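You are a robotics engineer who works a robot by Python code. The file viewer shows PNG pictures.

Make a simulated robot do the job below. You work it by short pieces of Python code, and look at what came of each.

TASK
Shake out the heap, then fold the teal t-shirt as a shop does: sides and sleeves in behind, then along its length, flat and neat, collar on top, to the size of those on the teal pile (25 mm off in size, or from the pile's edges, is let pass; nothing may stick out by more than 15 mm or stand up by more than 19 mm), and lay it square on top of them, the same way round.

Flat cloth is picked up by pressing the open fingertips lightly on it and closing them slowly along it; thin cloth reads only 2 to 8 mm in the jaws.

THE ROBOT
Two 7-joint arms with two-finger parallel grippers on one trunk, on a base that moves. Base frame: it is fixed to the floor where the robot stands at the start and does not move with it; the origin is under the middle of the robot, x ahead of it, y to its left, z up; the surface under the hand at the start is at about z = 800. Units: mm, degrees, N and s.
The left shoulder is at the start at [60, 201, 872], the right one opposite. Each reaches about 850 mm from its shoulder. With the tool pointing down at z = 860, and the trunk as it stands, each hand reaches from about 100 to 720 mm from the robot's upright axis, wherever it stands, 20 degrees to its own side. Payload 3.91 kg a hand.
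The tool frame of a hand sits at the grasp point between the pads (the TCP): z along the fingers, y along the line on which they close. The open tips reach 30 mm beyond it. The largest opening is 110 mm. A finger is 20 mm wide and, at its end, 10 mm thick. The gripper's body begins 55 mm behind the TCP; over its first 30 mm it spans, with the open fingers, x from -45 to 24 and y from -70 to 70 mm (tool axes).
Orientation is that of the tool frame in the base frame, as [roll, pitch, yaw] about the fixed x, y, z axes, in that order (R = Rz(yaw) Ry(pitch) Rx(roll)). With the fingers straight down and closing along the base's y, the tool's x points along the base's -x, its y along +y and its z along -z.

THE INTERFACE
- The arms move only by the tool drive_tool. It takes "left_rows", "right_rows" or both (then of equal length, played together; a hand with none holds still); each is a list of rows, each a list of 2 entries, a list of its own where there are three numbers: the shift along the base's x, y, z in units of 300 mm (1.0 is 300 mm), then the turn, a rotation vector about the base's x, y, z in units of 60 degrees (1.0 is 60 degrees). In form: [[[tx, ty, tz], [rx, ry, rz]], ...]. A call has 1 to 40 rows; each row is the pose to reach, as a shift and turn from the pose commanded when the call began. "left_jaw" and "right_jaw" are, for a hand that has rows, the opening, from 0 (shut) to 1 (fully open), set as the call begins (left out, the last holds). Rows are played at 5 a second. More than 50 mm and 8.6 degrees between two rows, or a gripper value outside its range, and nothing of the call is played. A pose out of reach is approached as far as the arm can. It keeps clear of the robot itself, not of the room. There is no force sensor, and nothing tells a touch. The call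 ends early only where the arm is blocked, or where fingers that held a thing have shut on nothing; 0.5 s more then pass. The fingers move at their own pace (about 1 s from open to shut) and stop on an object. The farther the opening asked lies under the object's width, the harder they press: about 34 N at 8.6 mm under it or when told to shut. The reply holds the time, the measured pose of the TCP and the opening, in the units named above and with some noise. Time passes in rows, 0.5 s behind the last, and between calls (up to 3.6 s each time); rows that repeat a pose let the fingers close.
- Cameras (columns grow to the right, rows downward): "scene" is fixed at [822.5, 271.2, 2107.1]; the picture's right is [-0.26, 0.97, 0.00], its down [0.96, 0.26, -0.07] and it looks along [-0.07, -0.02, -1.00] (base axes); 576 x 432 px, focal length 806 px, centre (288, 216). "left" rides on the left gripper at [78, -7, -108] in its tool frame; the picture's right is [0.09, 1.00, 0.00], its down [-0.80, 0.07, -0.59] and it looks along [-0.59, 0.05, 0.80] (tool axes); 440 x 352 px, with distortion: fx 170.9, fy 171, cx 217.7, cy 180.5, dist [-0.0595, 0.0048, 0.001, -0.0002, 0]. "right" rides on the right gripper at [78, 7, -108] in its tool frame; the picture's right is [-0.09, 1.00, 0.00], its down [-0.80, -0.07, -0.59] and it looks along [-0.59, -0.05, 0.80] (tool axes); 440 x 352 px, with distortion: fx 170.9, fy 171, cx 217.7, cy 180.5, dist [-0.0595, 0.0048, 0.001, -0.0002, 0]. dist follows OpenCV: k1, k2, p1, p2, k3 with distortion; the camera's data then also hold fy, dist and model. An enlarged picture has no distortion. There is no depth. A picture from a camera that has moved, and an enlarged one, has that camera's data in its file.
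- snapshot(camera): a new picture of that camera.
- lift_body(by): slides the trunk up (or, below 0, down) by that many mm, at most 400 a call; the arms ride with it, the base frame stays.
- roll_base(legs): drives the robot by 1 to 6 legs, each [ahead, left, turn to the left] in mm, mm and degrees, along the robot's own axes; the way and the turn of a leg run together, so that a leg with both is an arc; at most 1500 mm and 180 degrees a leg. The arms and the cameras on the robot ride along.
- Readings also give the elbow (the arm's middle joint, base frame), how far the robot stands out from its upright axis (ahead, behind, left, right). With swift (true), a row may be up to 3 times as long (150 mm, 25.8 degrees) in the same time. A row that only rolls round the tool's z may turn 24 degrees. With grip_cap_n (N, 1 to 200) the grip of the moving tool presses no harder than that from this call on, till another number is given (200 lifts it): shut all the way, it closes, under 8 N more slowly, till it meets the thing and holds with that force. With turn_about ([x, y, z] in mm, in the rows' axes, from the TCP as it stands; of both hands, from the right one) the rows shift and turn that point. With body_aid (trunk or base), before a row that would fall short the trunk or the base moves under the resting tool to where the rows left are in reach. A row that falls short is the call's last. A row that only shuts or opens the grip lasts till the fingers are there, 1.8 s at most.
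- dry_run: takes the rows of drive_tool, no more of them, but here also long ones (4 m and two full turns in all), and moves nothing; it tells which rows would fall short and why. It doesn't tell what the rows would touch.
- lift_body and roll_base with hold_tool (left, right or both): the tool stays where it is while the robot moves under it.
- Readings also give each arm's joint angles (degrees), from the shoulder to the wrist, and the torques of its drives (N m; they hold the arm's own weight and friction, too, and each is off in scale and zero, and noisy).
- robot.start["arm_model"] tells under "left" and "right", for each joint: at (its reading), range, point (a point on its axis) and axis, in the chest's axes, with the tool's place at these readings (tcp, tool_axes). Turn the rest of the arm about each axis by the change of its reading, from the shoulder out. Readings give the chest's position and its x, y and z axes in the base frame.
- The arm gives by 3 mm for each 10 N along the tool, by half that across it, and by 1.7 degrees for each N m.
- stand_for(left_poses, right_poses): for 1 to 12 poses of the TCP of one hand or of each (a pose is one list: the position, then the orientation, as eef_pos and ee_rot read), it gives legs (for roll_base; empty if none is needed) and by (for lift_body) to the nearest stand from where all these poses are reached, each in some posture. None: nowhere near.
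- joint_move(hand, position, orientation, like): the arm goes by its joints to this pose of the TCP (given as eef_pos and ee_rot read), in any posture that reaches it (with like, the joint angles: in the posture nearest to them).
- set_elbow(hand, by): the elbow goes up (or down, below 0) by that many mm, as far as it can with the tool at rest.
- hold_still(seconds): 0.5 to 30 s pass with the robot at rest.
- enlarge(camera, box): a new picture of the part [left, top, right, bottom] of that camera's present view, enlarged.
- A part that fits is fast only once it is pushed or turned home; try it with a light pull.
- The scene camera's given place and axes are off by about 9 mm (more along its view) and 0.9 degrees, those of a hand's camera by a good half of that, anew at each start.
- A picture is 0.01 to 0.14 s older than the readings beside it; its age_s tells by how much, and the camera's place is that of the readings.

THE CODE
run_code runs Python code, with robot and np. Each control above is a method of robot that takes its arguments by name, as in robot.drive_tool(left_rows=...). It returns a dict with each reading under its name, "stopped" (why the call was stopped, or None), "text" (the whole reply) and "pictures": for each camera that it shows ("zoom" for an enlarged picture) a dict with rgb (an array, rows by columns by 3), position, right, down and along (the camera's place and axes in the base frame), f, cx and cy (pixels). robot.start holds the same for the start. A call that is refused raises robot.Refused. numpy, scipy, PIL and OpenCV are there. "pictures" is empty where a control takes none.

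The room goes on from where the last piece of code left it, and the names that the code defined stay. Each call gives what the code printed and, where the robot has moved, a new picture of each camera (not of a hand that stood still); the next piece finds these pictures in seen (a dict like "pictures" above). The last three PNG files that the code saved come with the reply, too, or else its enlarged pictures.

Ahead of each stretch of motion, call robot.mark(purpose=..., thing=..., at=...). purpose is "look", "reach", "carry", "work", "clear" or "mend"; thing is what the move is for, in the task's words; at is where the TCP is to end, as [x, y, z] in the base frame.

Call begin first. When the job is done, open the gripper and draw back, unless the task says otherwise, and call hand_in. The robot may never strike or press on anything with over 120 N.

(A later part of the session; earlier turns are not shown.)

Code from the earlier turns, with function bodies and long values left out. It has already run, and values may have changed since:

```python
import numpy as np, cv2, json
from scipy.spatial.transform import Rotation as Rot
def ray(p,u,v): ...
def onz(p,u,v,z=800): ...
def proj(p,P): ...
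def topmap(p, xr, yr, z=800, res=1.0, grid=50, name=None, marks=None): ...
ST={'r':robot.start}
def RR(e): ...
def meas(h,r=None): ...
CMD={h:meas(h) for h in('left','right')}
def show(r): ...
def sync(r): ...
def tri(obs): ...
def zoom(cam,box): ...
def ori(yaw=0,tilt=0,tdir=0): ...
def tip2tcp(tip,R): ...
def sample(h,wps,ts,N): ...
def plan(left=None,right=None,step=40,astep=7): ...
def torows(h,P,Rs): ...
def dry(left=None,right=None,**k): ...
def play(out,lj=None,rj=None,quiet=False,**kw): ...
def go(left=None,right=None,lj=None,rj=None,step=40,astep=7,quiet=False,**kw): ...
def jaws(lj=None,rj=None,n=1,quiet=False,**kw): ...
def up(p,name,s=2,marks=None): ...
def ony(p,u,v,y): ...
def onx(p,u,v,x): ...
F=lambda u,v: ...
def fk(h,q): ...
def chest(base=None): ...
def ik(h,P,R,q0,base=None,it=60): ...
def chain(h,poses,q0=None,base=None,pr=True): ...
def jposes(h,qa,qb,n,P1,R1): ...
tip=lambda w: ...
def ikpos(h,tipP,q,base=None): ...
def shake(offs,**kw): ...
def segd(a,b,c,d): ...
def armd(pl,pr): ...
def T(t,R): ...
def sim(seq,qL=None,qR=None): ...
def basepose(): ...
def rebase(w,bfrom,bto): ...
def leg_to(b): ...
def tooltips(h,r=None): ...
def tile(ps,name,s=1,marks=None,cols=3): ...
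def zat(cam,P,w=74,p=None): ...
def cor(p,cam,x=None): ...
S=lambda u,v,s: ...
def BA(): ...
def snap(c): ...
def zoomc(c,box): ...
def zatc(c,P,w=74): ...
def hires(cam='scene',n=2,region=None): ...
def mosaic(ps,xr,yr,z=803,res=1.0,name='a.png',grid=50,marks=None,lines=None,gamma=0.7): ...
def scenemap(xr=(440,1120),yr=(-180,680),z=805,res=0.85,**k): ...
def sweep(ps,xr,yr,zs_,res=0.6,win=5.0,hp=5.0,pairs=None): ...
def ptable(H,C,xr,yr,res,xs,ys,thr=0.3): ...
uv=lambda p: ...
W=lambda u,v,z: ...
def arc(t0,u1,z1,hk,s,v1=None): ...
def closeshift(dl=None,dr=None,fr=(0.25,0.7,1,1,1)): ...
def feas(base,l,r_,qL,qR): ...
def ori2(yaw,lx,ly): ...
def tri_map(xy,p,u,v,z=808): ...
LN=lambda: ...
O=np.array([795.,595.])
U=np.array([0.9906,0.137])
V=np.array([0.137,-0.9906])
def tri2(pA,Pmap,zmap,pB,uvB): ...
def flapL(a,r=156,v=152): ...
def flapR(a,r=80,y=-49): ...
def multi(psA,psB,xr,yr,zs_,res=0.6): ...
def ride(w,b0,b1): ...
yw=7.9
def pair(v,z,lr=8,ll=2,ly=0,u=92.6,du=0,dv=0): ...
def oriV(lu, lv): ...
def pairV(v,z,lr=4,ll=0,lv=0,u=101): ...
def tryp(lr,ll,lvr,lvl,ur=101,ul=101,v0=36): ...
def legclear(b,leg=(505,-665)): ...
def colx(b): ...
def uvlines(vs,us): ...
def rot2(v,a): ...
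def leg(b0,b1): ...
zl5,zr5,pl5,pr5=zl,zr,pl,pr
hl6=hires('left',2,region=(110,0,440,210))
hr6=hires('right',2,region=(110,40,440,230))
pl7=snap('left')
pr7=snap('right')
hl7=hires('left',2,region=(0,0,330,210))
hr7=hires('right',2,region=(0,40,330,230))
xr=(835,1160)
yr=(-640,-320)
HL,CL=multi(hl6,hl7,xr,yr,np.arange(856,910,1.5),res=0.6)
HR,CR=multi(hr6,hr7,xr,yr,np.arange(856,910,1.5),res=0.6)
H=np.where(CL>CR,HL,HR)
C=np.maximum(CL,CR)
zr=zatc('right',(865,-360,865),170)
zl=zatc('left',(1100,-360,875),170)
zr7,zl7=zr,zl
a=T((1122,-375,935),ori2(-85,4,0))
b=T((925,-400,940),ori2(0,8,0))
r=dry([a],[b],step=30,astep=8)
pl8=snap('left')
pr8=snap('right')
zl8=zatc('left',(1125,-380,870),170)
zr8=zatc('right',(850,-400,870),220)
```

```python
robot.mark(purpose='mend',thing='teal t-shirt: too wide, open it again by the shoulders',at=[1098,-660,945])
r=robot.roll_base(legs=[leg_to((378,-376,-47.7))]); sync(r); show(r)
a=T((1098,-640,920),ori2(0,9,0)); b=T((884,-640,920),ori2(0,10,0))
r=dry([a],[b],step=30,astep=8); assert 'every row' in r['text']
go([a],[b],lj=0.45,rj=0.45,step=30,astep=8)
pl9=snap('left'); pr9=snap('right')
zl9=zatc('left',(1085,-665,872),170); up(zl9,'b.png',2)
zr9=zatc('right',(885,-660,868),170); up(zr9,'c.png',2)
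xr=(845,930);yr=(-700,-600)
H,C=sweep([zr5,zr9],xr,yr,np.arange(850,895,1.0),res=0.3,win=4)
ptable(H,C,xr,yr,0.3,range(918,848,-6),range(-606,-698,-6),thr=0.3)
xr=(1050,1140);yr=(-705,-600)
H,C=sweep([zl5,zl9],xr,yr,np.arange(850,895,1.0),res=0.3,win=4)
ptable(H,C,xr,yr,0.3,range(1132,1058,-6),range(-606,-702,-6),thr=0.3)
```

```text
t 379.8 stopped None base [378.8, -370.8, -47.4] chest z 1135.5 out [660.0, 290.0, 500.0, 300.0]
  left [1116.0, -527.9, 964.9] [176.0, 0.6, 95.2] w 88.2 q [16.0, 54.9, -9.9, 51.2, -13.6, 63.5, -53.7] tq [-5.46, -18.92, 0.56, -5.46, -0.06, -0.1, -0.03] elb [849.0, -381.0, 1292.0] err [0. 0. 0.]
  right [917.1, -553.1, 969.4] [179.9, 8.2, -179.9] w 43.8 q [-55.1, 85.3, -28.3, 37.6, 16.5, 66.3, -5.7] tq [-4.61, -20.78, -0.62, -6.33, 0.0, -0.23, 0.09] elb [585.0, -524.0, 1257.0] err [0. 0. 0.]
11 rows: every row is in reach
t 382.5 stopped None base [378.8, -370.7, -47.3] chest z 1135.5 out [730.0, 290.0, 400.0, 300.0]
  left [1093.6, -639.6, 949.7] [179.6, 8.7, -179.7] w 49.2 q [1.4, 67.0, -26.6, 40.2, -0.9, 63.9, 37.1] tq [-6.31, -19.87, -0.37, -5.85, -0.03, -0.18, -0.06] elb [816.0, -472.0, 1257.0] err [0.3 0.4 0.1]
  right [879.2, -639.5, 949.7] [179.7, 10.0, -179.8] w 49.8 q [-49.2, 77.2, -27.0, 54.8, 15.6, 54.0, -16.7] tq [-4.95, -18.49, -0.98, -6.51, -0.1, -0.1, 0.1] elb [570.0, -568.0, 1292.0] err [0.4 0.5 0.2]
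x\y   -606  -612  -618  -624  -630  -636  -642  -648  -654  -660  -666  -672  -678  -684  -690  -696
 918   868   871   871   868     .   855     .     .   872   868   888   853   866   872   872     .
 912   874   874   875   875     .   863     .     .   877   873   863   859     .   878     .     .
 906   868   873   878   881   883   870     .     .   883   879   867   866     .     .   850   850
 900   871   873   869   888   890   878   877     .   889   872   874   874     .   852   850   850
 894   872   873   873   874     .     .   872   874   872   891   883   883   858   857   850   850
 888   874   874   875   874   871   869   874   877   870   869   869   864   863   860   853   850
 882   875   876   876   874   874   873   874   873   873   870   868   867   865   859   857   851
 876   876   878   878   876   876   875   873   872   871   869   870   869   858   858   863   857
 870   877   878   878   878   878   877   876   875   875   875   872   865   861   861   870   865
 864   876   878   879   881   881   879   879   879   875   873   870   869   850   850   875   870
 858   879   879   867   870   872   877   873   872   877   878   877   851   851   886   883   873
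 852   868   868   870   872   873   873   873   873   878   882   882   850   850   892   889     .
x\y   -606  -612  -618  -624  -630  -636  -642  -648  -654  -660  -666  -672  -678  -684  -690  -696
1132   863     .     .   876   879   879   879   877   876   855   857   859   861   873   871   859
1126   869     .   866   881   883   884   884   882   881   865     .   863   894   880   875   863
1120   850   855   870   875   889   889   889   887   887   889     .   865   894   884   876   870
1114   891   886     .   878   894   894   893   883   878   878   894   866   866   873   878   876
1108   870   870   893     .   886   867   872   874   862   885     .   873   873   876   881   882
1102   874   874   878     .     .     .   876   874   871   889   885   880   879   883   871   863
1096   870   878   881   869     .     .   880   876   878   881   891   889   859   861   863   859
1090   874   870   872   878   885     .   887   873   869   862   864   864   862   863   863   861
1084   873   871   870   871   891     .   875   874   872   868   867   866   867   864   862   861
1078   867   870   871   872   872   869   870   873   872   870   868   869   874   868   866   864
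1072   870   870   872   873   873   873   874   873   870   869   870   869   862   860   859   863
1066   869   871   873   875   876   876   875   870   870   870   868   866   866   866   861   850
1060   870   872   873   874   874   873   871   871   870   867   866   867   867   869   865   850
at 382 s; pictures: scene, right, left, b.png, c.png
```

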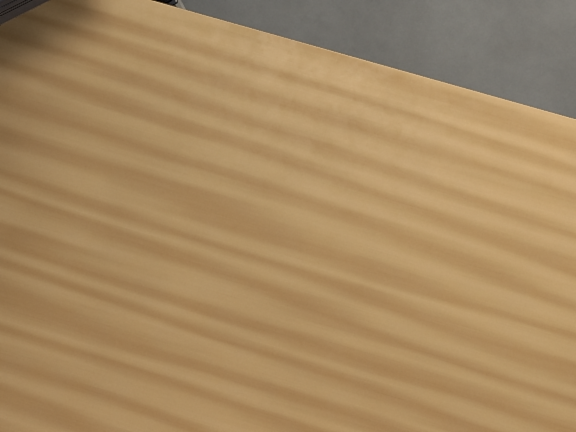

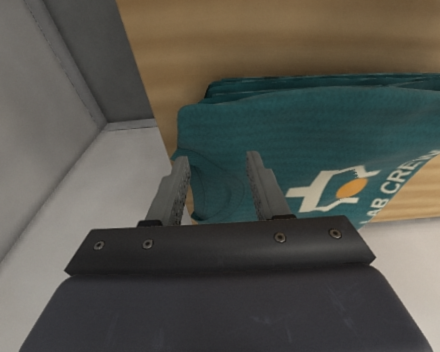

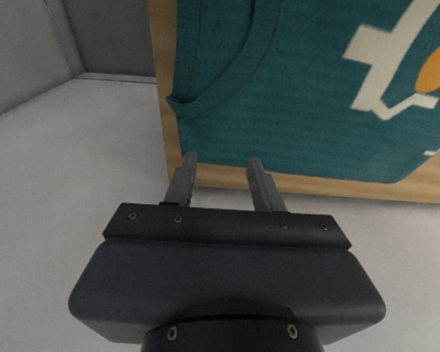

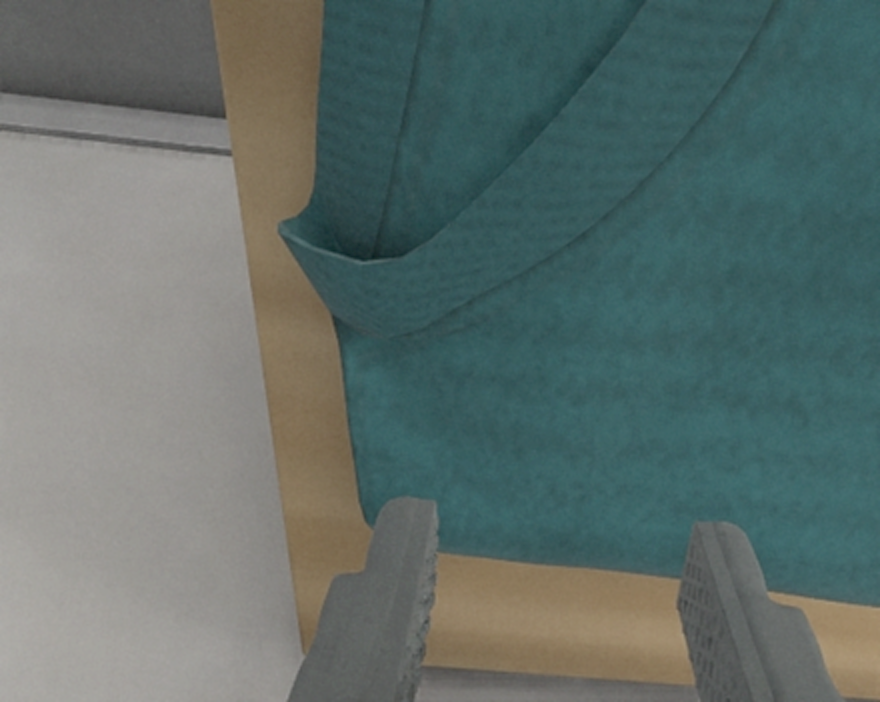

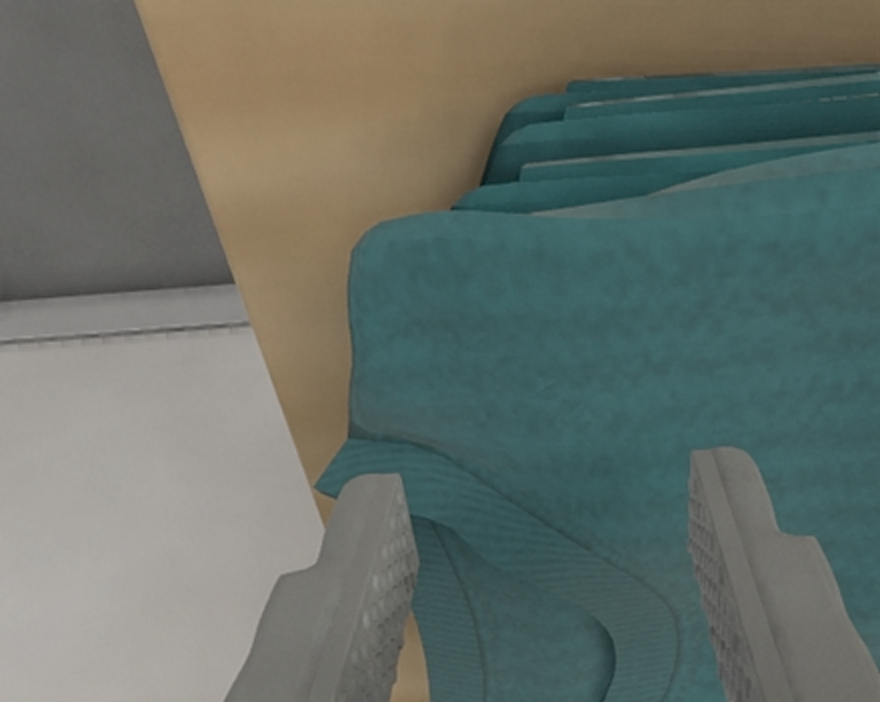

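```python
print('far corner',tri([(zl5,*S(362,538,2)),(zl9,*S(366,521,2))]),'far root',tri([(zl5,*S(367,355,2)),(zl9,*S(334,318,2))]),'far tip',tri([(zl5,*S(335,270,2)),(zl9,*S(279,226,2))]))
print('near corner',tri([(zr5,*S(392,285,2)),(zr9,*S(353,250,2))]),'near root',tri([(zr5,*S(378,396,2)),(zr9,*S(349,437,2))]),'near tip',tri([(zr5,*S(343,447,2)),(zr9,*S(314,487,2))]))
for ll,ty in((18,0),(20,6),(24,8),(28,12)):
    print(ll,ty,end=' '); dry([T((1112,-682,890),ori2(0,ll,ty)),T((1112,-682,863),ori2(0,ll,ty))],[T((870,-676,890),ori2(0,12,14)),T((870,-676,863),ori2(0,12,14))],step=20)
```

```text
far corner (array([1123.2, -684.8,  881. ]), [0.3, 0.3]) far root (array([1081.9, -693.2,  859. ]), [0.2, 0.2]) far tip (array([1064. , -704.5,  855.1]), [0.2, 0.2])
near corner (array([ 861.6, -677.7,  858. ]), [0.1, 0.1]) near root (array([ 914.1, -692.4,  846.9]), [2.9, 2.9]) near tip (array([ 927.2, -705.7,  854.2]), [0.2, 0.2])
18 0 5 rows: every row is in reach
20 6 5 rows: every row is in reach
24 8 5 rows: every row is in reach
28 12 5 rows: every row is in reach
at 382 s; pictures: scene
```

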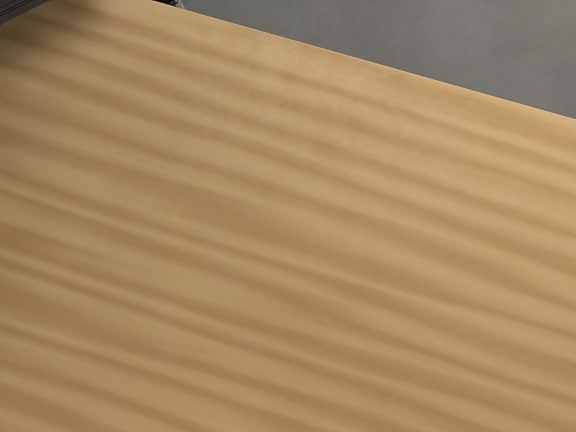

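```python
RLp=ori2(4,20,6); RRp=ori2(-8,8,20)
cl=np.array([1111,-680,868.]); cr=np.array([871,-677,858.])
Lp=[T(cl+[0,0,24],RLp),T(cl,RLp)]; Rp=[T(cr+[0,-6,26],RRp),T(cr,RRp)]
r=dry(Lp,Rp,step=15); assert 'every row' in r['text']
robot.mark(purpose='mend',thing='teal t-shirt: shoulders',at=[float(c) for c in Lp[-1][0]])
go(Lp,Rp,lj=0.33,rj=0.33,step=[20,10])
ya=lambda R:(lambda v:v*np.sign(v[1]))(R.apply([0,1,0]))
closeshift(ya(RLp)*13,ya(RRp)*14,fr=(0.4,0.8,1,1))
zl=zatc('left',cl,150); up(zl,'b.png',2)
zr=zatc('right',cr,150); up(zr,'c.png',2)
```

```text
7 rows: every row is in reach
t 384.1 stopped None base [378.8, -370.7, -47.4] chest z 1135.7 out [770.0, 290.0, 360.0, 300.0]
  left [1100.8, -682.5, 897.2] [175.5, 20.2, -176.9] w 36.3 q [-1.9, 79.8, -33.5, 30.7, -5.9, 59.3, 51.1] tq [-7.19, -19.56, -1.0, -5.25, -0.17, -0.26, -0.01] elb [799.0, -517.0, 1196.0] err [0.  0.4 1.1]
  right [866.7, -687.5, 886.8] [159.1, 4.8, 171.1] w 36.7 q [-30.7, 84.7, -17.5, 42.8, 23.6, 63.7, -22.8] tq [-5.34, -17.47, 1.08, -5.94, 0.32, 0.05, 0.06] elb [577.0, -662.0, 1224.0] err [-0.4 -0.3  0.9]
t 385.2 stopped None base [378.8, -370.7, -47.3] chest z 1135.5 out [760.0, 290.0, 360.0, 300.0]
  left [1099.7, -669.6, 897.1] [175.5, 20.2, -176.9] w 2.0 q [-2.7, 77.1, -33.7, 36.6, -6.1, 56.0, 50.6] tq [-6.9, -19.53, -1.6, -5.27, -0.34, -0.13, 0.01] elb [797.9, -514.0, 1212.0] err [-0.   0.4  0.1]
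  right [868.4, -674.2, 891.0] [159.1, 4.7, 171.1] w 2.1 q [-32.2, 83.9, -17.2, 44.3, 23.7, 62.9, -21.8] tq [-6.12, -19.65, 1.15, -5.82, 0.4, 0.08, 0.03] elb [577.0, -654.9, 1231.0] err [-0.3 -0.   0.1]
at 385 s; pictures: scene, right, left, b.png, c.png
```

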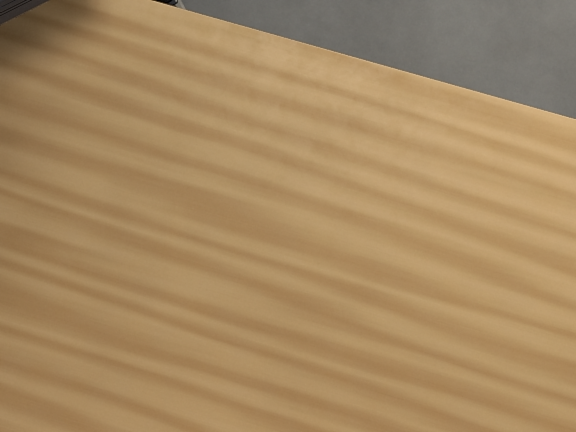

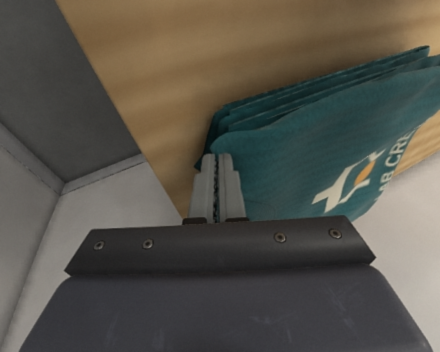

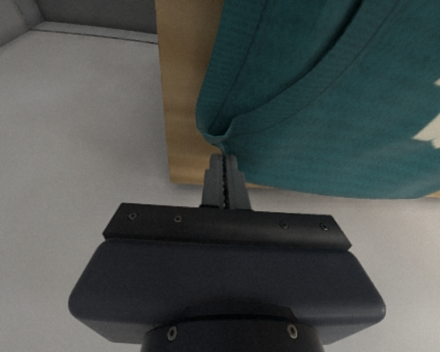

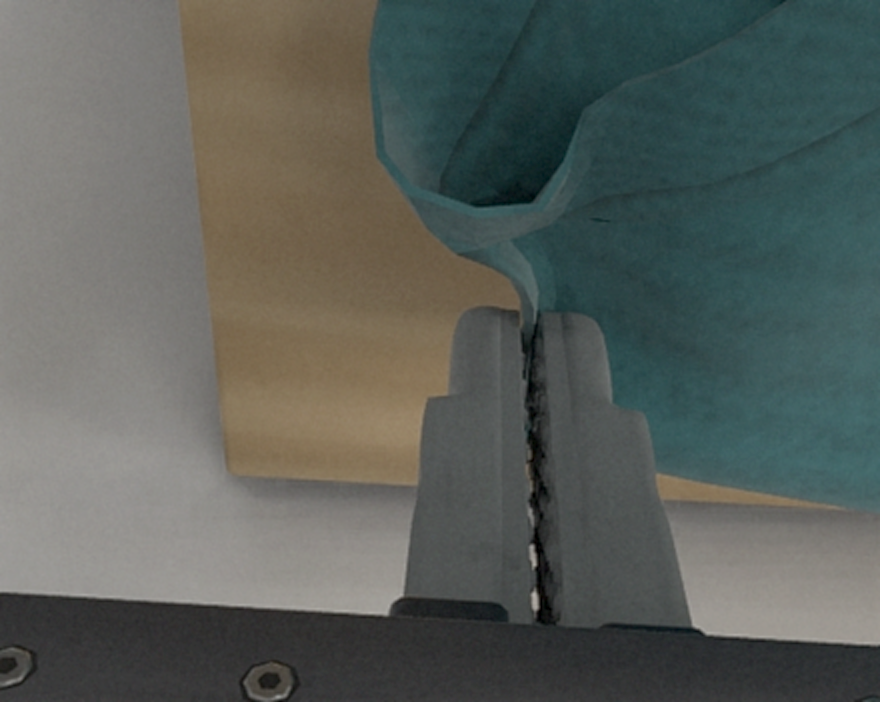

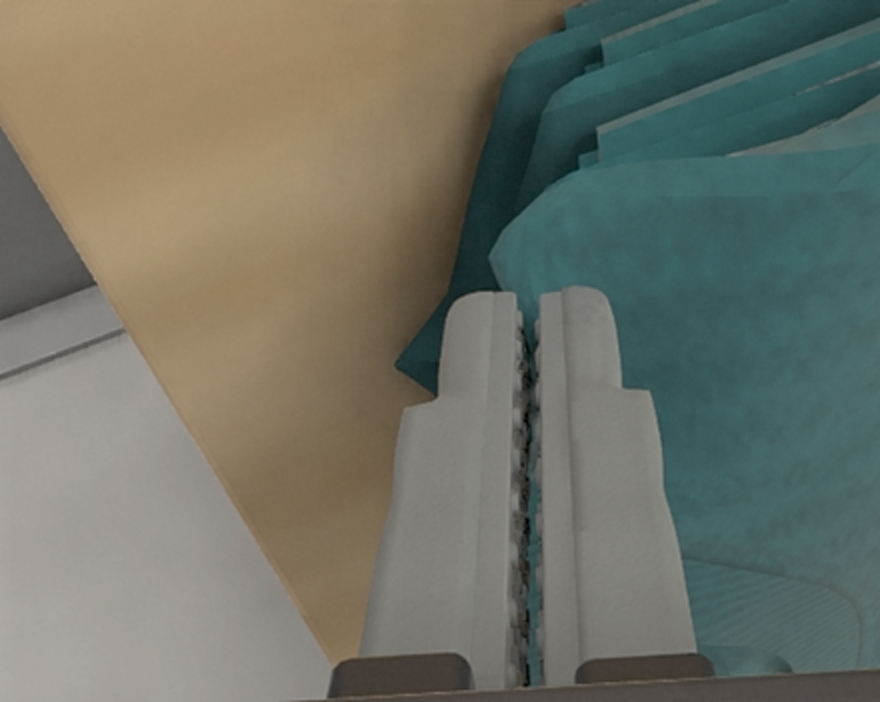

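```python
Lp=[T((1110,-655,895),ori2(3,17,5)),T((1109,-605,938),ori2(1,12,2)),T((1109,-540,950),ori2(0,9,0)),T((1109,-465,950),ori2(0,8,0))]
Rp=[T((873,-655,892),ori2(-5,9,15)),T((873,-605,938),ori2(-2,10,7)),T((873,-540,950),ori2(0,10,2)),T((873,-465,950),ori2(0,10,0))]
r=dry(Lp,Rp,step=22); assert 'every row' in r['text']
robot.mark(purpose='mend',thing='teal t-shirt: open the cross fold',at=[float(c) for c in Lp[-1][0]])
go(Lp,Rp,step=22)
pl=snap('left'); up(pl,'b.png',2); pr=snap('right'); up(pr,'c.png',2)
```

```text
12 rows: every row is in reach
t 388.1 stopped None base [378.8, -370.7, -47.3] chest z 1135.3 out [610.0, 290.0, 520.0, 290.0]
  left [1104.3, -464.6, 979.9] [179.7, 8.0, 179.9] w 2.0 q [10.0, 46.2, -26.4, 67.4, -2.6, 52.5, 21.7] tq [-5.57, -15.96, -0.64, -5.65, -0.07, -0.07, -0.01] elb [818.0, -375.0, 1341.0] err [-0.5  0.4  0.2]
  right [867.5, -464.4, 979.0] [179.9, 10.0, 179.8] w 2.0 q [-67.8, 76.7, -26.3, 58.6, 16.4, 55.0, 0.6] tq [-2.76, -18.94, -0.93, -6.16, 0.05, -0.29, -0.02] elb [545.0, -467.0, 1313.0] err [-0.3  0.6 -0.5]
at 389 s; pictures: scene, right, left, b.png, c.png
```

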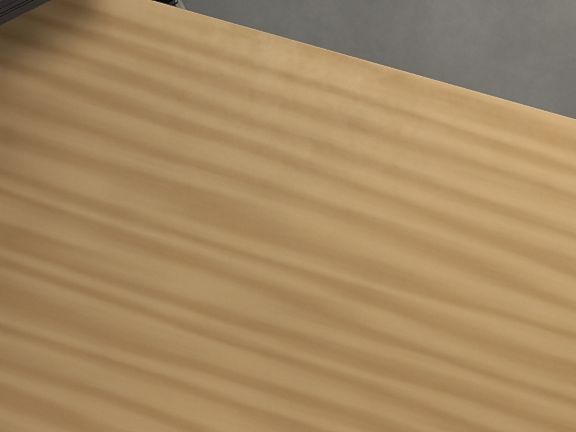

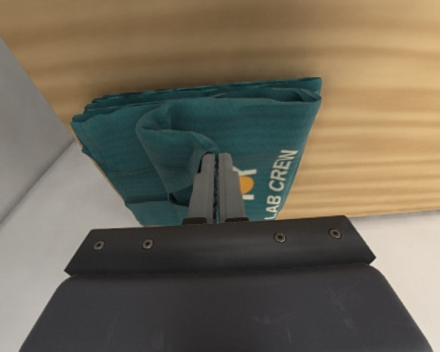

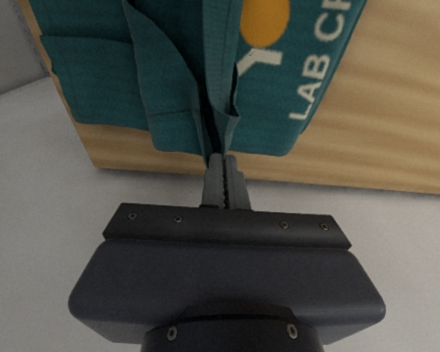

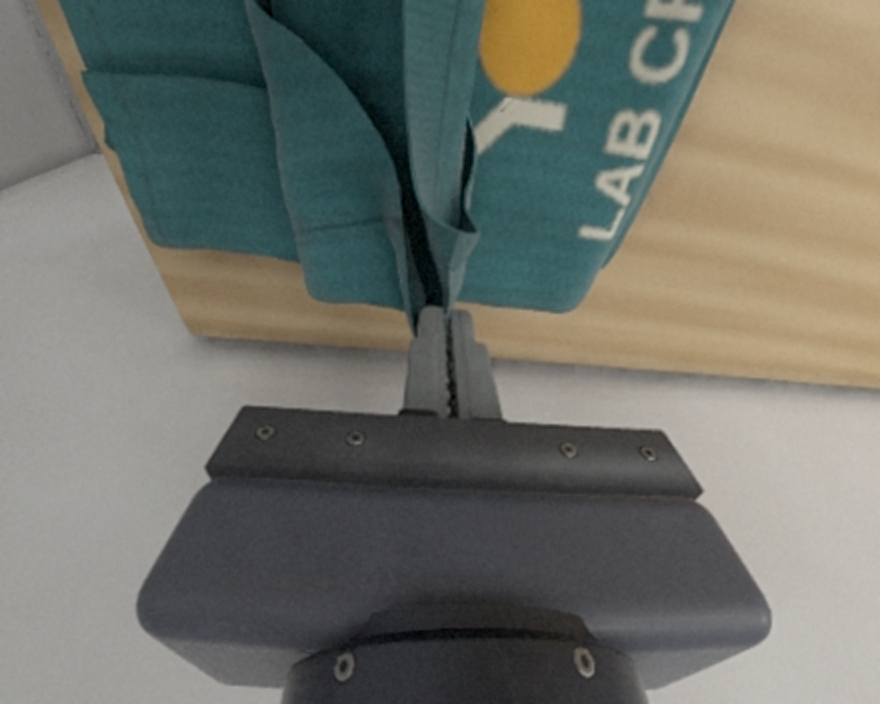

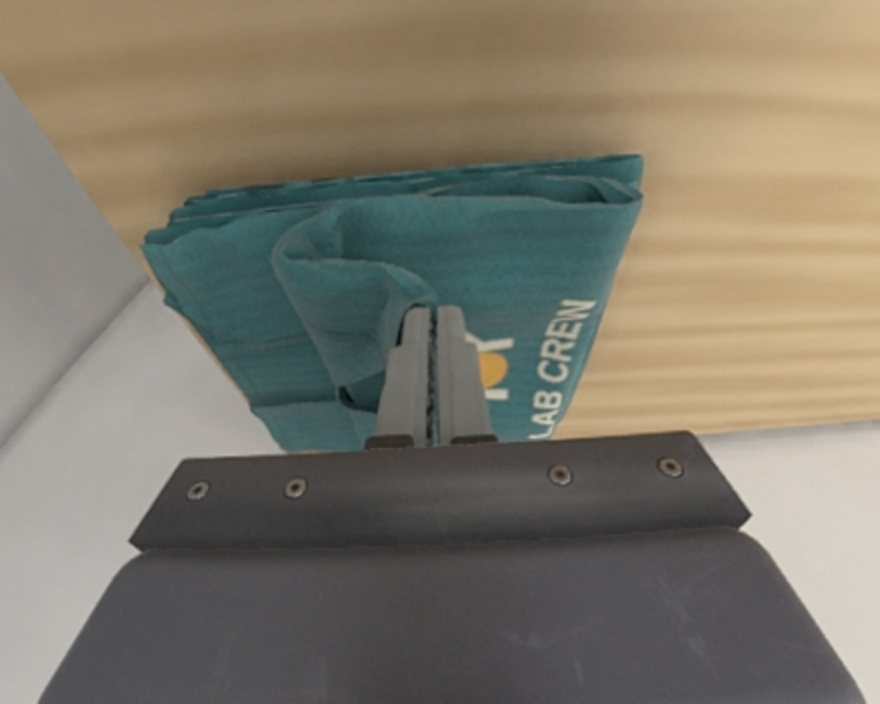

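```python
import time
print(CMD)
print(basepose())
```

```text
{'left': (array([1104.82480697, -465.        ,  979.70804206]), Rotation.from_matrix(array([[-9.90268069e-01,  1.04229073e-16,  1.39173101e-01],
                            [ 1.22464680e-16,  1.00000000e+00,  1.22464680e-16],
                            [-1.39173101e-01,  1.38316651e-16, -9.90268069e-01]]))), 'right': (array([ 867.79055467, -465.        ,  979.54423259]), Rotation.from_matrix(array([[-9.84807753e-01,  1.01182895e-16,  1.73648178e-01],
                            [ 1.21744886e-16,  1.00000000e+00,  1.07760492e-16],
                            [-1.73648178e-01,  1.27264145e-16, -9.84807753e-01]])))}
[ 378.8 -370.7  -47.3]
at 389 s; pictures: none, as the robot has not moved
```

```python
pl=snap('left'); pr=snap('right')
up(pl,'l.png',2); up(pr,'r.png',2)
import dis
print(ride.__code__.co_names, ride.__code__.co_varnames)
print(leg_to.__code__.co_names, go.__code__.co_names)
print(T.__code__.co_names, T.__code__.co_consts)
print(pairV(5,805,4,0,8,101))
print(O,U,V,yw)
print(legclear(basepose()), colx(basepose()))
```

```text
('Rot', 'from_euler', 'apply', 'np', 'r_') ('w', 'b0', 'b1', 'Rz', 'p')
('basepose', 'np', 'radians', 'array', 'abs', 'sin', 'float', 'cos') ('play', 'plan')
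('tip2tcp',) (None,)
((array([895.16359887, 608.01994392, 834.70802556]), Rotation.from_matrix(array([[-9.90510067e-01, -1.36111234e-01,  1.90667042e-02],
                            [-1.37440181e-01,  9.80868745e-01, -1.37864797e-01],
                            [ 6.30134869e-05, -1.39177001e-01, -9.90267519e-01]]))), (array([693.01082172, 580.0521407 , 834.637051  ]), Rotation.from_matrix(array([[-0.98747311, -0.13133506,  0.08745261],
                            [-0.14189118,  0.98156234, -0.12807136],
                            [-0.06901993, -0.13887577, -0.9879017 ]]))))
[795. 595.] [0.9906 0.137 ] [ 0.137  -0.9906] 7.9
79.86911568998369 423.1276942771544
at 389 s; pictures: l.png, r.png
```

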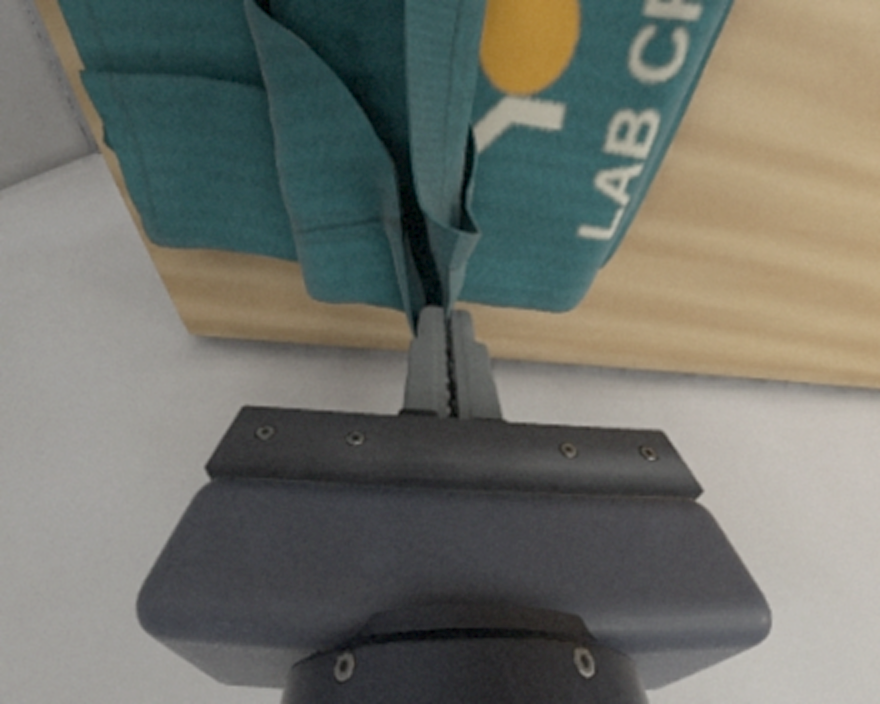

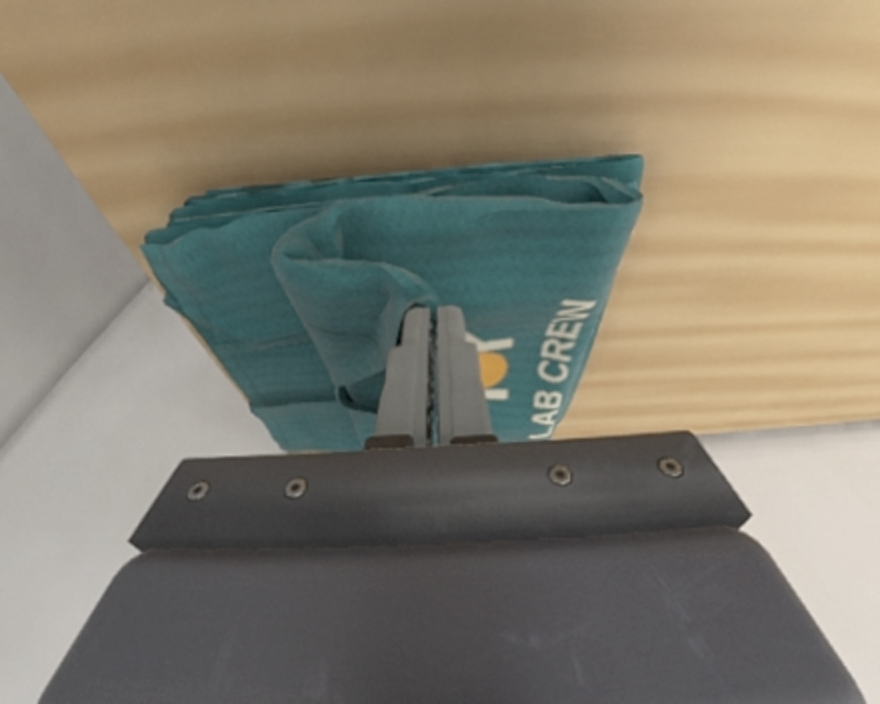

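```python
b1=(376,80,-47.3)
print(legclear(b1),colx(b1),leg_to(b1))
robot.mark(purpose='mend',thing='teal t-shirt',at=[1106,-15,980])
r=robot.roll_base(legs=[leg_to(b1)]); sync(r); show(r); print(basepose())
print(tip('left') if False else '')
```

```text
452.71010579632207 420.32769427715436 [-333.1248551097175, 303.58880234311954, 0.0]
t 391.9 stopped None base [365.9, 94.2, -47.7] chest z 1135.2 out [610.0, 290.0, 520.0, 290.0]
  left [1092.9, -6.5, 979.5] [179.6, 8.0, 179.7] w 2.0 q [9.9, 46.3, -26.5, 67.2, -2.6, 52.6, 21.7] tq [-4.43, -17.27, -0.5, -5.38, -0.06, -0.21, -0.08] elb [807.0, 85.0, 1340.0] err [0. 0. 0.]
  right [856.0, -5.8, 978.9] [179.8, 10.0, 179.6] w 2.0 q [-67.7, 76.6, -26.2, 58.7, 16.4, 55.0, 0.5] tq [-4.1, -18.0, -0.94, -6.67, 0.0, -0.06, 0.12] elb [534.0, -6.0, 1313.0] err [0. 0. 0.]
[365.9  94.2 -47.7]
at 392 s; pictures: scene, right, left
```

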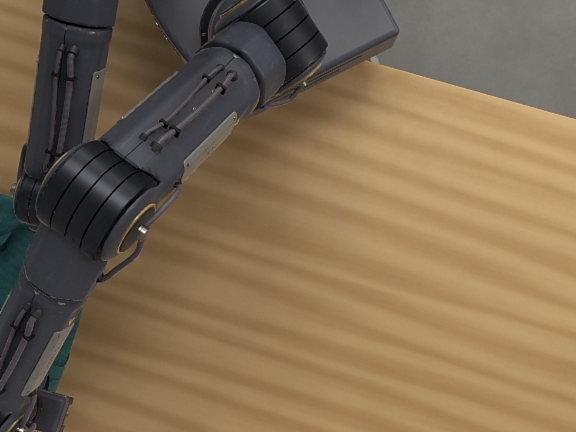

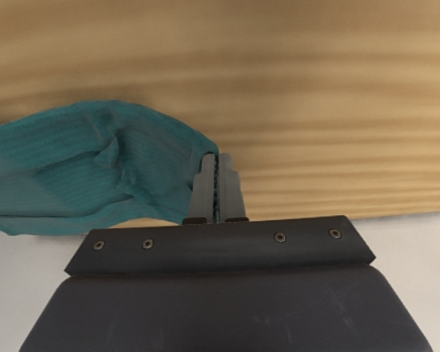

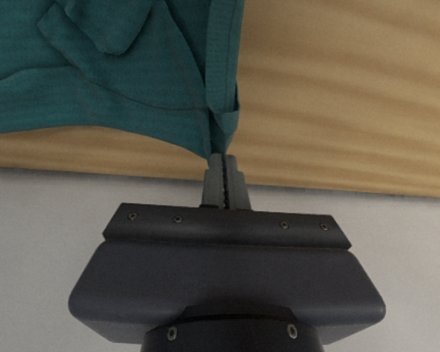

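```python
up(seen['left'],'l.png',2); up(seen['right'],'r.png',2)
```

```text
at 392 s; pictures: l.png, r.png
```

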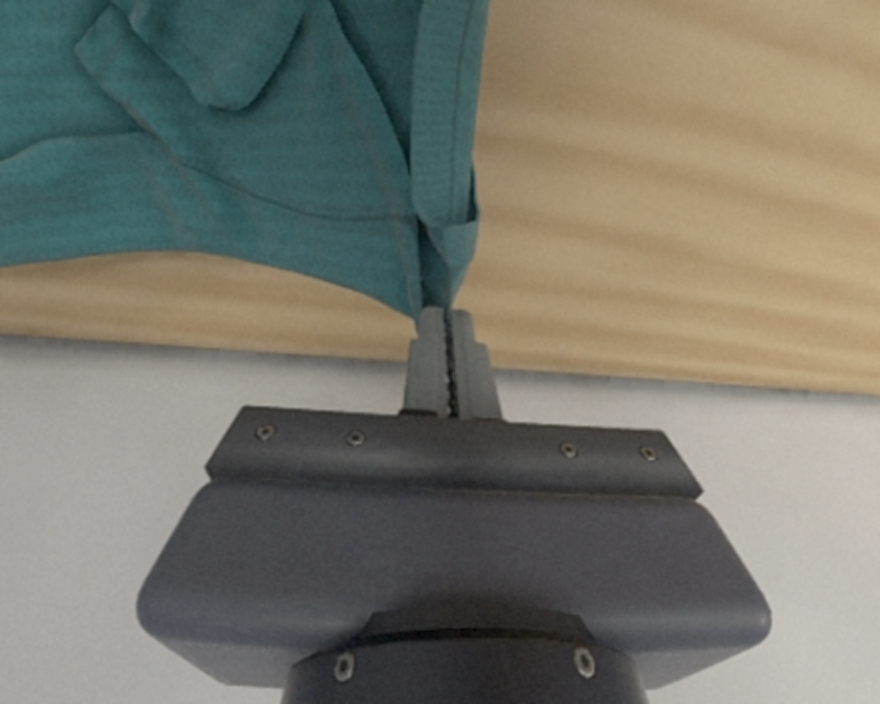

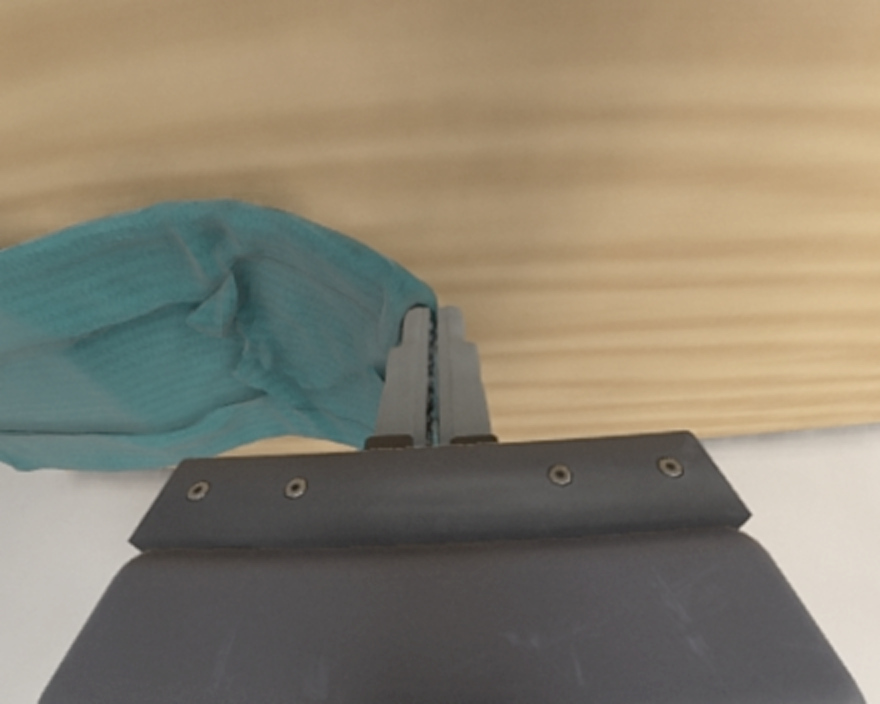

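```python
pL,RL=CMD['left']; pR,RR=CMD['right']
L=[(pL+np.array([0,45,-85]),RL)]; R=[(pR+np.array([0,45,-85]),RR)]
print(dry(L,R))
robot.mark(purpose='mend',thing='teal t-shirt',at=[955,530,895])
r=go(L,R,step=30)
b0=basepose()
c=(CMD['left'][0]+CMD['right'][0])/2+np.array([4.7,0,0])
# base end so that the pinch centre lands at (841,520), turned by +7.9
dh=7.9
rel=c[:2]-b0[:2]; a=np.radians(dh); Rm=np.array([[np.cos(a),-np.sin(a)],[np.sin(a),np.cos(a)]])
be=np.array([841,520])-Rm@rel
b1=(be[0],be[1],b0[2]+dh); print(b0,c,b1,legclear(b1),colx(b1),leg_to(b1))
```

```text
3 rows: every row is in reach
{'stopped': None, 'text': 'every row is in reach', 'every row is in reach': '', 'pictures': {}}
Traceback (most recent call last):
  File "code8", line 64, in go
    return play(plan(left,right,step,astep),lj,rj,quiet,**kw)
  File "code8", line 58, in play
    if r['stopped'] or any(np.linalg.norm(meas(h)[0]-CMD[h][0])>12 for h in out):
                       ~~~^^^^^^^^^^^^^^^^^^^^^^^^^^^^^^^^^^^^^^^^^^^^^^^^^^^^^^
  File "code8", line 58, in <genexpr>
    if r['stopped'] or any(np.linalg.norm(meas(h)[0]-CMD[h][0])>12 for h in out):
                                          ~~~~^^^
  File "code5", line 7, in meas
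    r=r or ST['r']; return np.array(r[h+'_eef_pos'],float),RR(r[h+'_ee_rot'])
                                                           ~~^^^^^^^^^^^^^^^^
TypeError: 'scipy.spatial.transform._rotation.Rotation' object is not callable
at 394 s; pictures: scene, right, left
```

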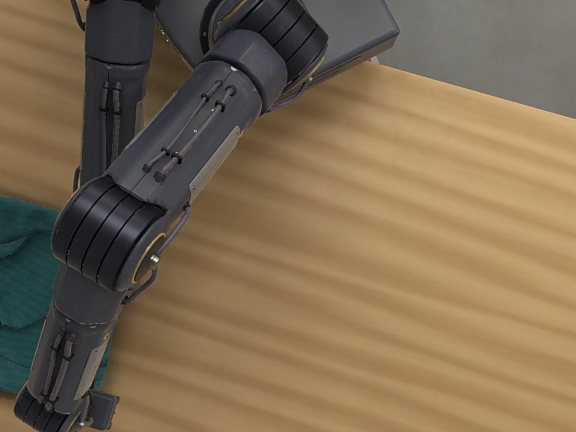

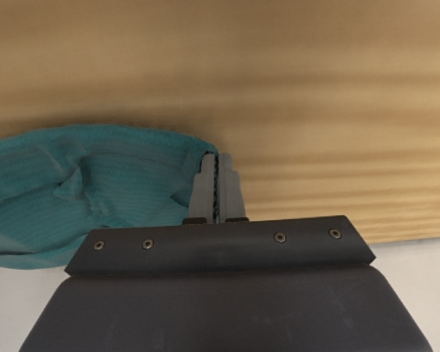

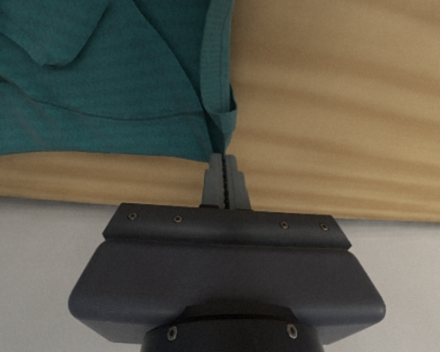

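```python
RR=lambda e: Rot.from_euler('xyz',e,degrees=True)
import types
used=set()
def names(co):
    s=set(co.co_names)
    for k in co.co_consts:
        if isinstance(k,types.CodeType): s|=names(k)
    return s
G=globals()
for n,f in list(G.items()):
    if isinstance(f,types.FunctionType) and f.__code__.co_filename.startswith('code'):
        used|=names(f.__code__)
print(sorted([(n,type(G[n]).__name__) for n in used if n in G and not isinstance(G[n],types.ModuleType)]))
show(ST['r']); print(CMD['left'][0],CMD['right'][0], meas('left')[0], meas('right')[0])
b0=basepose()
cc=(CMD['left'][0]+CMD['right'][0])/2+np.array([4.7,0,0])
dh=7.9
rel=cc[:2]-b0[:2]; aa=np.radians(dh); Rm=np.array([[np.cos(aa),-np.sin(aa)],[np.sin(aa),np.cos(aa)]])
be=np.array([841,520])-Rm@rel
b1=(be[0],be[1],b0[2]+dh); print(b0,cc,b1,legclear(b1),colx(b1),leg_to(b1))
```

```text
[('AM', 'dict'), ('CAL', 'dict'), ('CMD', 'dict'), ('DOWN', 'Rotation'), ('EDGE', 'list'), ('KN', 'list'), ('O', 'ndarray'), ('PTS', 'list'), ('PchipInterpolator', 'type'), ('RR', 'function'), ('Rot', 'type'), ('ST', 'dict'), ('Slerp', 'type'), ('T', 'function'), ('U', 'ndarray'), ('V', 'ndarray'), ('W', 'function'), ('armd', 'function'), ('basepose', 'function'), ('cam', 'dict'), ('chest', 'function'), ('cor', 'function'), ('dry', 'function'), ('fk', 'function'), ('gaussian_filter', 'function'), ('hires', 'function'), ('ik', 'function'), ('least_squares', 'function'), ('meas', 'function'), ('mosaic', 'function'), ('names', 'function'), ('onz', 'function'), ('ori', 'function'), ('ori2', 'function'), ('oriV', 'function'), ('plan', 'function'), ('play', 'function'), ('proj', 'function'), ('r_', 'tuple'), ('ray', 'function'), ('robot', 'Robot'), ('sample', 'function'), ('segd', 'function'), ('show', 'function'), ('snap',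 'function'), ('sweep', 'function'), ('sync', 'function'), ('tip', 'function'), ('tip2tcp', 'function'), ('topmap', 'function'), ('torows', 'function'), ('tri', 'function'), ('uv', 'function'), ('x', 'ndarray'), ('yw', 'float'), ('zat', 'function'), ('zoom', 'function'), ('zoomc', 'function')]
t 394.2 stopped None base [365.9, 94.0, -47.7] chest z 1135.3 out [580.0, 290.0, 550.0, 290.0]
  left [1092.8, 38.9, 894.6] [179.7, 8.0, 179.7] w 2.0 q [17.8, 51.2, -24.4, 71.9, -1.0, 40.7, 16.7] tq [-4.82, -17.26, -0.62, -5.19, -0.05, -0.03, -0.05] elb [835.0, 97.0, 1307.0] err [-0.1  0.4  0.1]
  right [855.3, 39.8, 894.2] [179.8, 10.1, 179.6] w 2.0 q [-69.7, 86.7, -23.9, 56.1, 17.2, 47.9, 5.0] tq [-2.52, -19.56, -0.92, -6.35, -0.04, -0.1, 0.05] elb [552.0, 21.0, 1262.0] err [-0.7  0.6  0.3]
[1092.9   38.5  894.5] [856.   39.2 893.9] [1092.8   38.9  894.6] [855.3  39.8 894.2]
[365.9  94.  -47.7] [979.15  38.85 894.2 ] (np.float64(225.99000495515838), np.float64(490.3387290403125), np.float64(-39.800000000000004)) 877.4774718142445 259.2711528020288 [-375.4366688111113, 189.7014593508542, 7.899999999999999]
at 394 s; pictures: none, as the robot has not moved
```

```python
robot.mark(purpose='mend',thing='teal t-shirt',at=[953,536,894])
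r=robot.roll_base(legs=[leg_to(b1)]); sync(r); show(r); print(basepose())
print(tip(CMD['left']) if False else '')
```

```text
t 397.0 stopped None base [228.2, 484.1, -40.0] chest z 1135.2 out [580.0, 290.0, 550.0, 290.0]
  left [954.3, 528.6, 894.2] [179.6, 7.9, -172.6] w 2.0 q [17.7, 51.3, -24.4, 71.9, -1.0, 40.8, 16.7] tq [-4.08, -17.63, -0.74, -4.63, 0.0, -0.12, -0.06] elb [691.0, 552.0, 1306.0] err [0. 0. 0.]
  right [719.9, 496.8, 893.8] [179.7, 10.0, -172.7] w 2.0 q [-69.4, 86.7, -23.9, 55.9, 17.2, 48.0, 4.9] tq [-3.63, -18.98, -0.81, -6.26, 0.0, -0.09, 0.06] elb [422.0, 438.0, 1262.0] err [0. 0. 0.]
[228.2 484.1 -40. ]
at 397 s; pictures: scene, right, left
```

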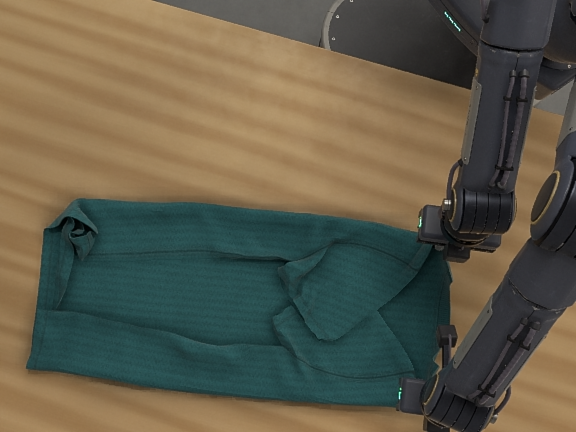

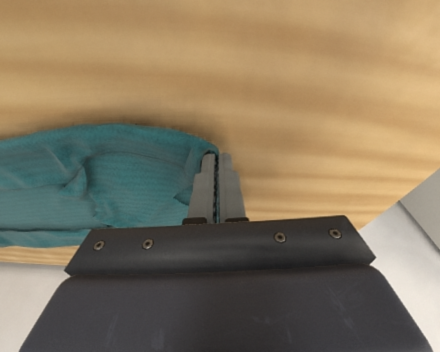

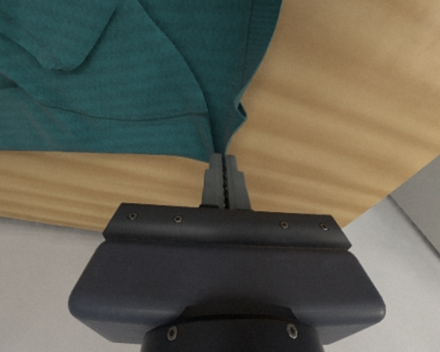

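```python
m=scenemap(xr=(600,1120),yr=(-180,680),z=805,res=0.7)
```

```text
at 398 s; pictures: a.png
```

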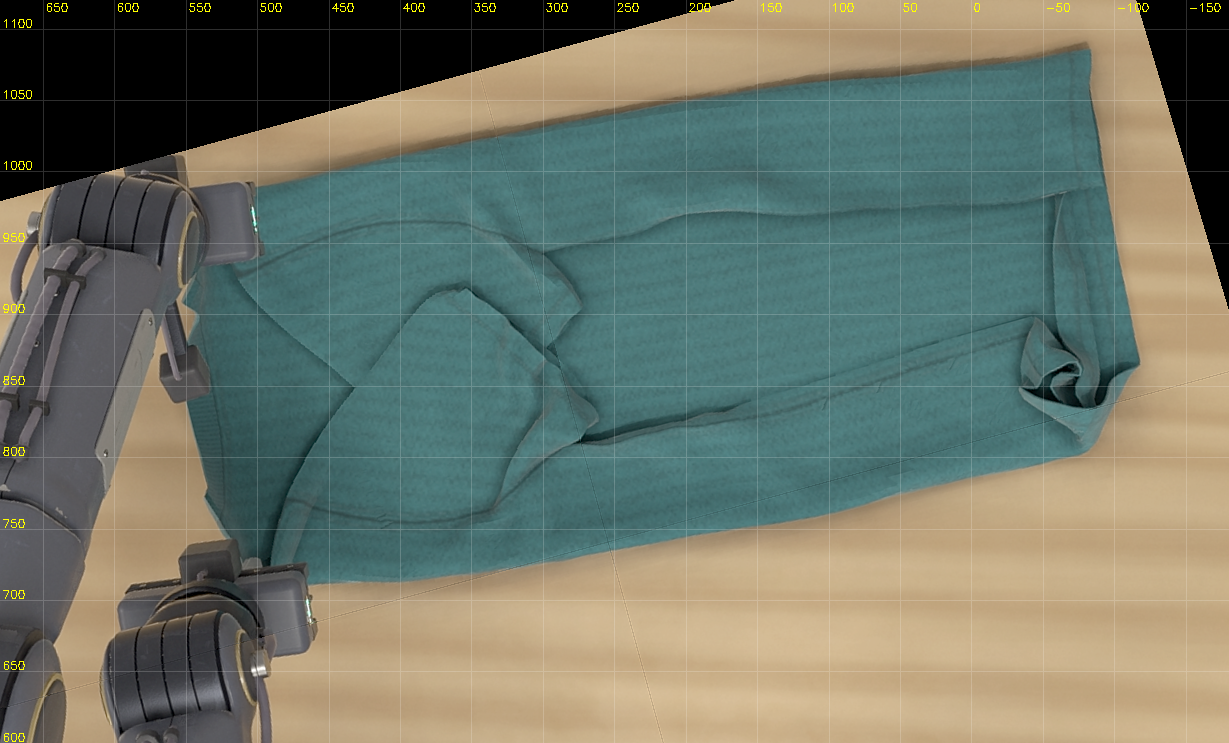

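```python
yw=8.5
U=np.array([np.cos(np.radians(yw)),np.sin(np.radians(yw))]); V=np.array([U[1],-U[0]])
U3=np.r_[U,0]; V3=np.r_[V,0]
def tipof(h):
    p,Rr=CMD[h]; return p+Rr.apply([0,0,30])
tl,tr=tipof('left'),tipof('right'); print(tl,tr)
Ro_l=oriV(8,0); Ro_r=oriV(10,0)
print(Ro_l.as_euler('xyz',degrees=True), CMD['left'][1].as_euler('xyz',degrees=True))
def at(t,dv,z,du=0):
    q=t+dv*V3+du*U3; q=q.copy(); q[2]=z; return q
L=[T(at(tl,-22,835),Ro_l),T(at(tl,-36,807),Ro_l)]
R=[T(at(tr,-22,835),Ro_r),T(at(tr,-36,807),Ro_r)]
print(L,R); print(dry(L,R))
import dis
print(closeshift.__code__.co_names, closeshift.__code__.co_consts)
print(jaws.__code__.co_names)
```

```text
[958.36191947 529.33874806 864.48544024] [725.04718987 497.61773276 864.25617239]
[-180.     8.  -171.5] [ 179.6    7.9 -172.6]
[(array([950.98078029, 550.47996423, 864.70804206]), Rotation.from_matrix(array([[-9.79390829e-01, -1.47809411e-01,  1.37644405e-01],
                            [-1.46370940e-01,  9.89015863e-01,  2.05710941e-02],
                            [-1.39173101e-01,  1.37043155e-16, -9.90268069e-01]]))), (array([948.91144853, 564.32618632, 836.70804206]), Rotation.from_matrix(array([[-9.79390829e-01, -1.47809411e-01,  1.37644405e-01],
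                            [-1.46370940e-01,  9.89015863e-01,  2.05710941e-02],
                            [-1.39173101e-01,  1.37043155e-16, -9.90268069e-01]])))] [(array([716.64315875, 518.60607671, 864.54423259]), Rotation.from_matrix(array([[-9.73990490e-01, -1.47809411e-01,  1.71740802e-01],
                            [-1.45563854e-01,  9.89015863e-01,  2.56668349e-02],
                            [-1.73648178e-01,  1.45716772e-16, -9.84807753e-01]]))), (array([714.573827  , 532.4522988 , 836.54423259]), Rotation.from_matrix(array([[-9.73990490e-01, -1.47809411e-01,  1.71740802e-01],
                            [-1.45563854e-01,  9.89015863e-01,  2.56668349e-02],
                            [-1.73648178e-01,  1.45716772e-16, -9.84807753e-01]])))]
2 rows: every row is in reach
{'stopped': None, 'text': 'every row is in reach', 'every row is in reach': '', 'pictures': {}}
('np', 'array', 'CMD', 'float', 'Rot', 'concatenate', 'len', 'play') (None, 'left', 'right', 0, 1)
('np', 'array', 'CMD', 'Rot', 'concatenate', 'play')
at 398 s; pictures: scene
```

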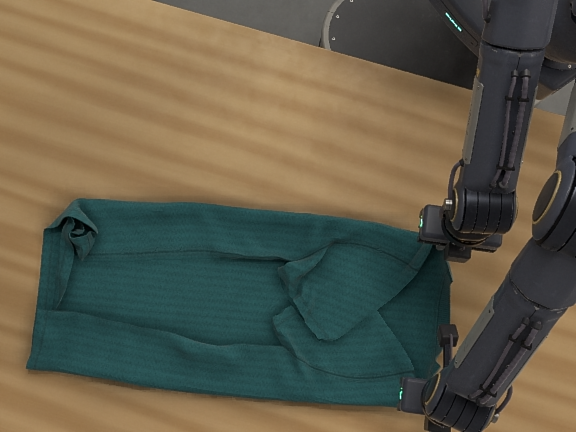

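```python
robot.mark(purpose='mend',thing='teal t-shirt',at=L[-1][0].tolist())
r=go(L,R,step=25,quiet=True)
robot.mark(purpose='clear',thing='teal t-shirt',at=T(at(tl,-120,900),Ro_l)[0].tolist())
L=[T(at(tl,-38,807),Ro_l),T(at(tl,-44,807),Ro_l),T(at(tl,-50,807),Ro_l),T(at(tl,-66,807),Ro_l),T(at(tl,-84,808),Ro_l),T(at(tl,-100,815),Ro_l),T(at(tl,-112,850),Ro_l),T(at(tl,-115,890),Ro_l)]
R=[T(at(tr,-38,807),Ro_r),T(at(tr,-44,807),Ro_r),T(at(tr,-50,807),Ro_r),T(at(tr,-66,807),Ro_r),T(at(tr,-84,808),Ro_r),T(at(tr,-100,815),Ro_r),T(at(tr,-112,850),Ro_r),T(at(tr,-115,890),Ro_r)]
print(dry(L,R,step=45))
r=go(L,R,lj=0.25,rj=0.25,step=45)
m=scenemap(xr=(600,1120),yr=(-180,680),z=805,res=0.7)
```

```text
5 rows: every row is in reach
{'stopped': None, 'text': 'every row is in reach', 'every row is in reach': '', 'pictures': {}}
t 401.4 stopped None base [228.2, 484.0, -40.0] chest z 1136.1 out [490.0, 290.0, 630.0, 290.0]
  left [936.7, 643.4, 919.9] [-179.7, 8.2, -171.7] w 26.9 q [54.8, 41.3, 19.1, 78.5, -39.9, 45.5, 29.2] tq [-3.47, -16.99, 2.78, -4.43, 0.11, -0.01, -0.07] elb [668.0, 715.0, 1313.0] err [-0.5  0.9  0.2]
  right [702.2, 611.9, 919.6] [-179.7, 10.1, -171.5] w 26.9 q [-78.5, 92.0, -23.9, 41.8, 16.9, 58.4, 16.9] tq [-1.03, -20.42, -1.41, -6.3, -0.14, -0.1, 0.07] elb [398.0, 489.0, 1239.0] err [-0.7  1.3  0.1]
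at 401 s; pictures: scene, right, left, a.png
```

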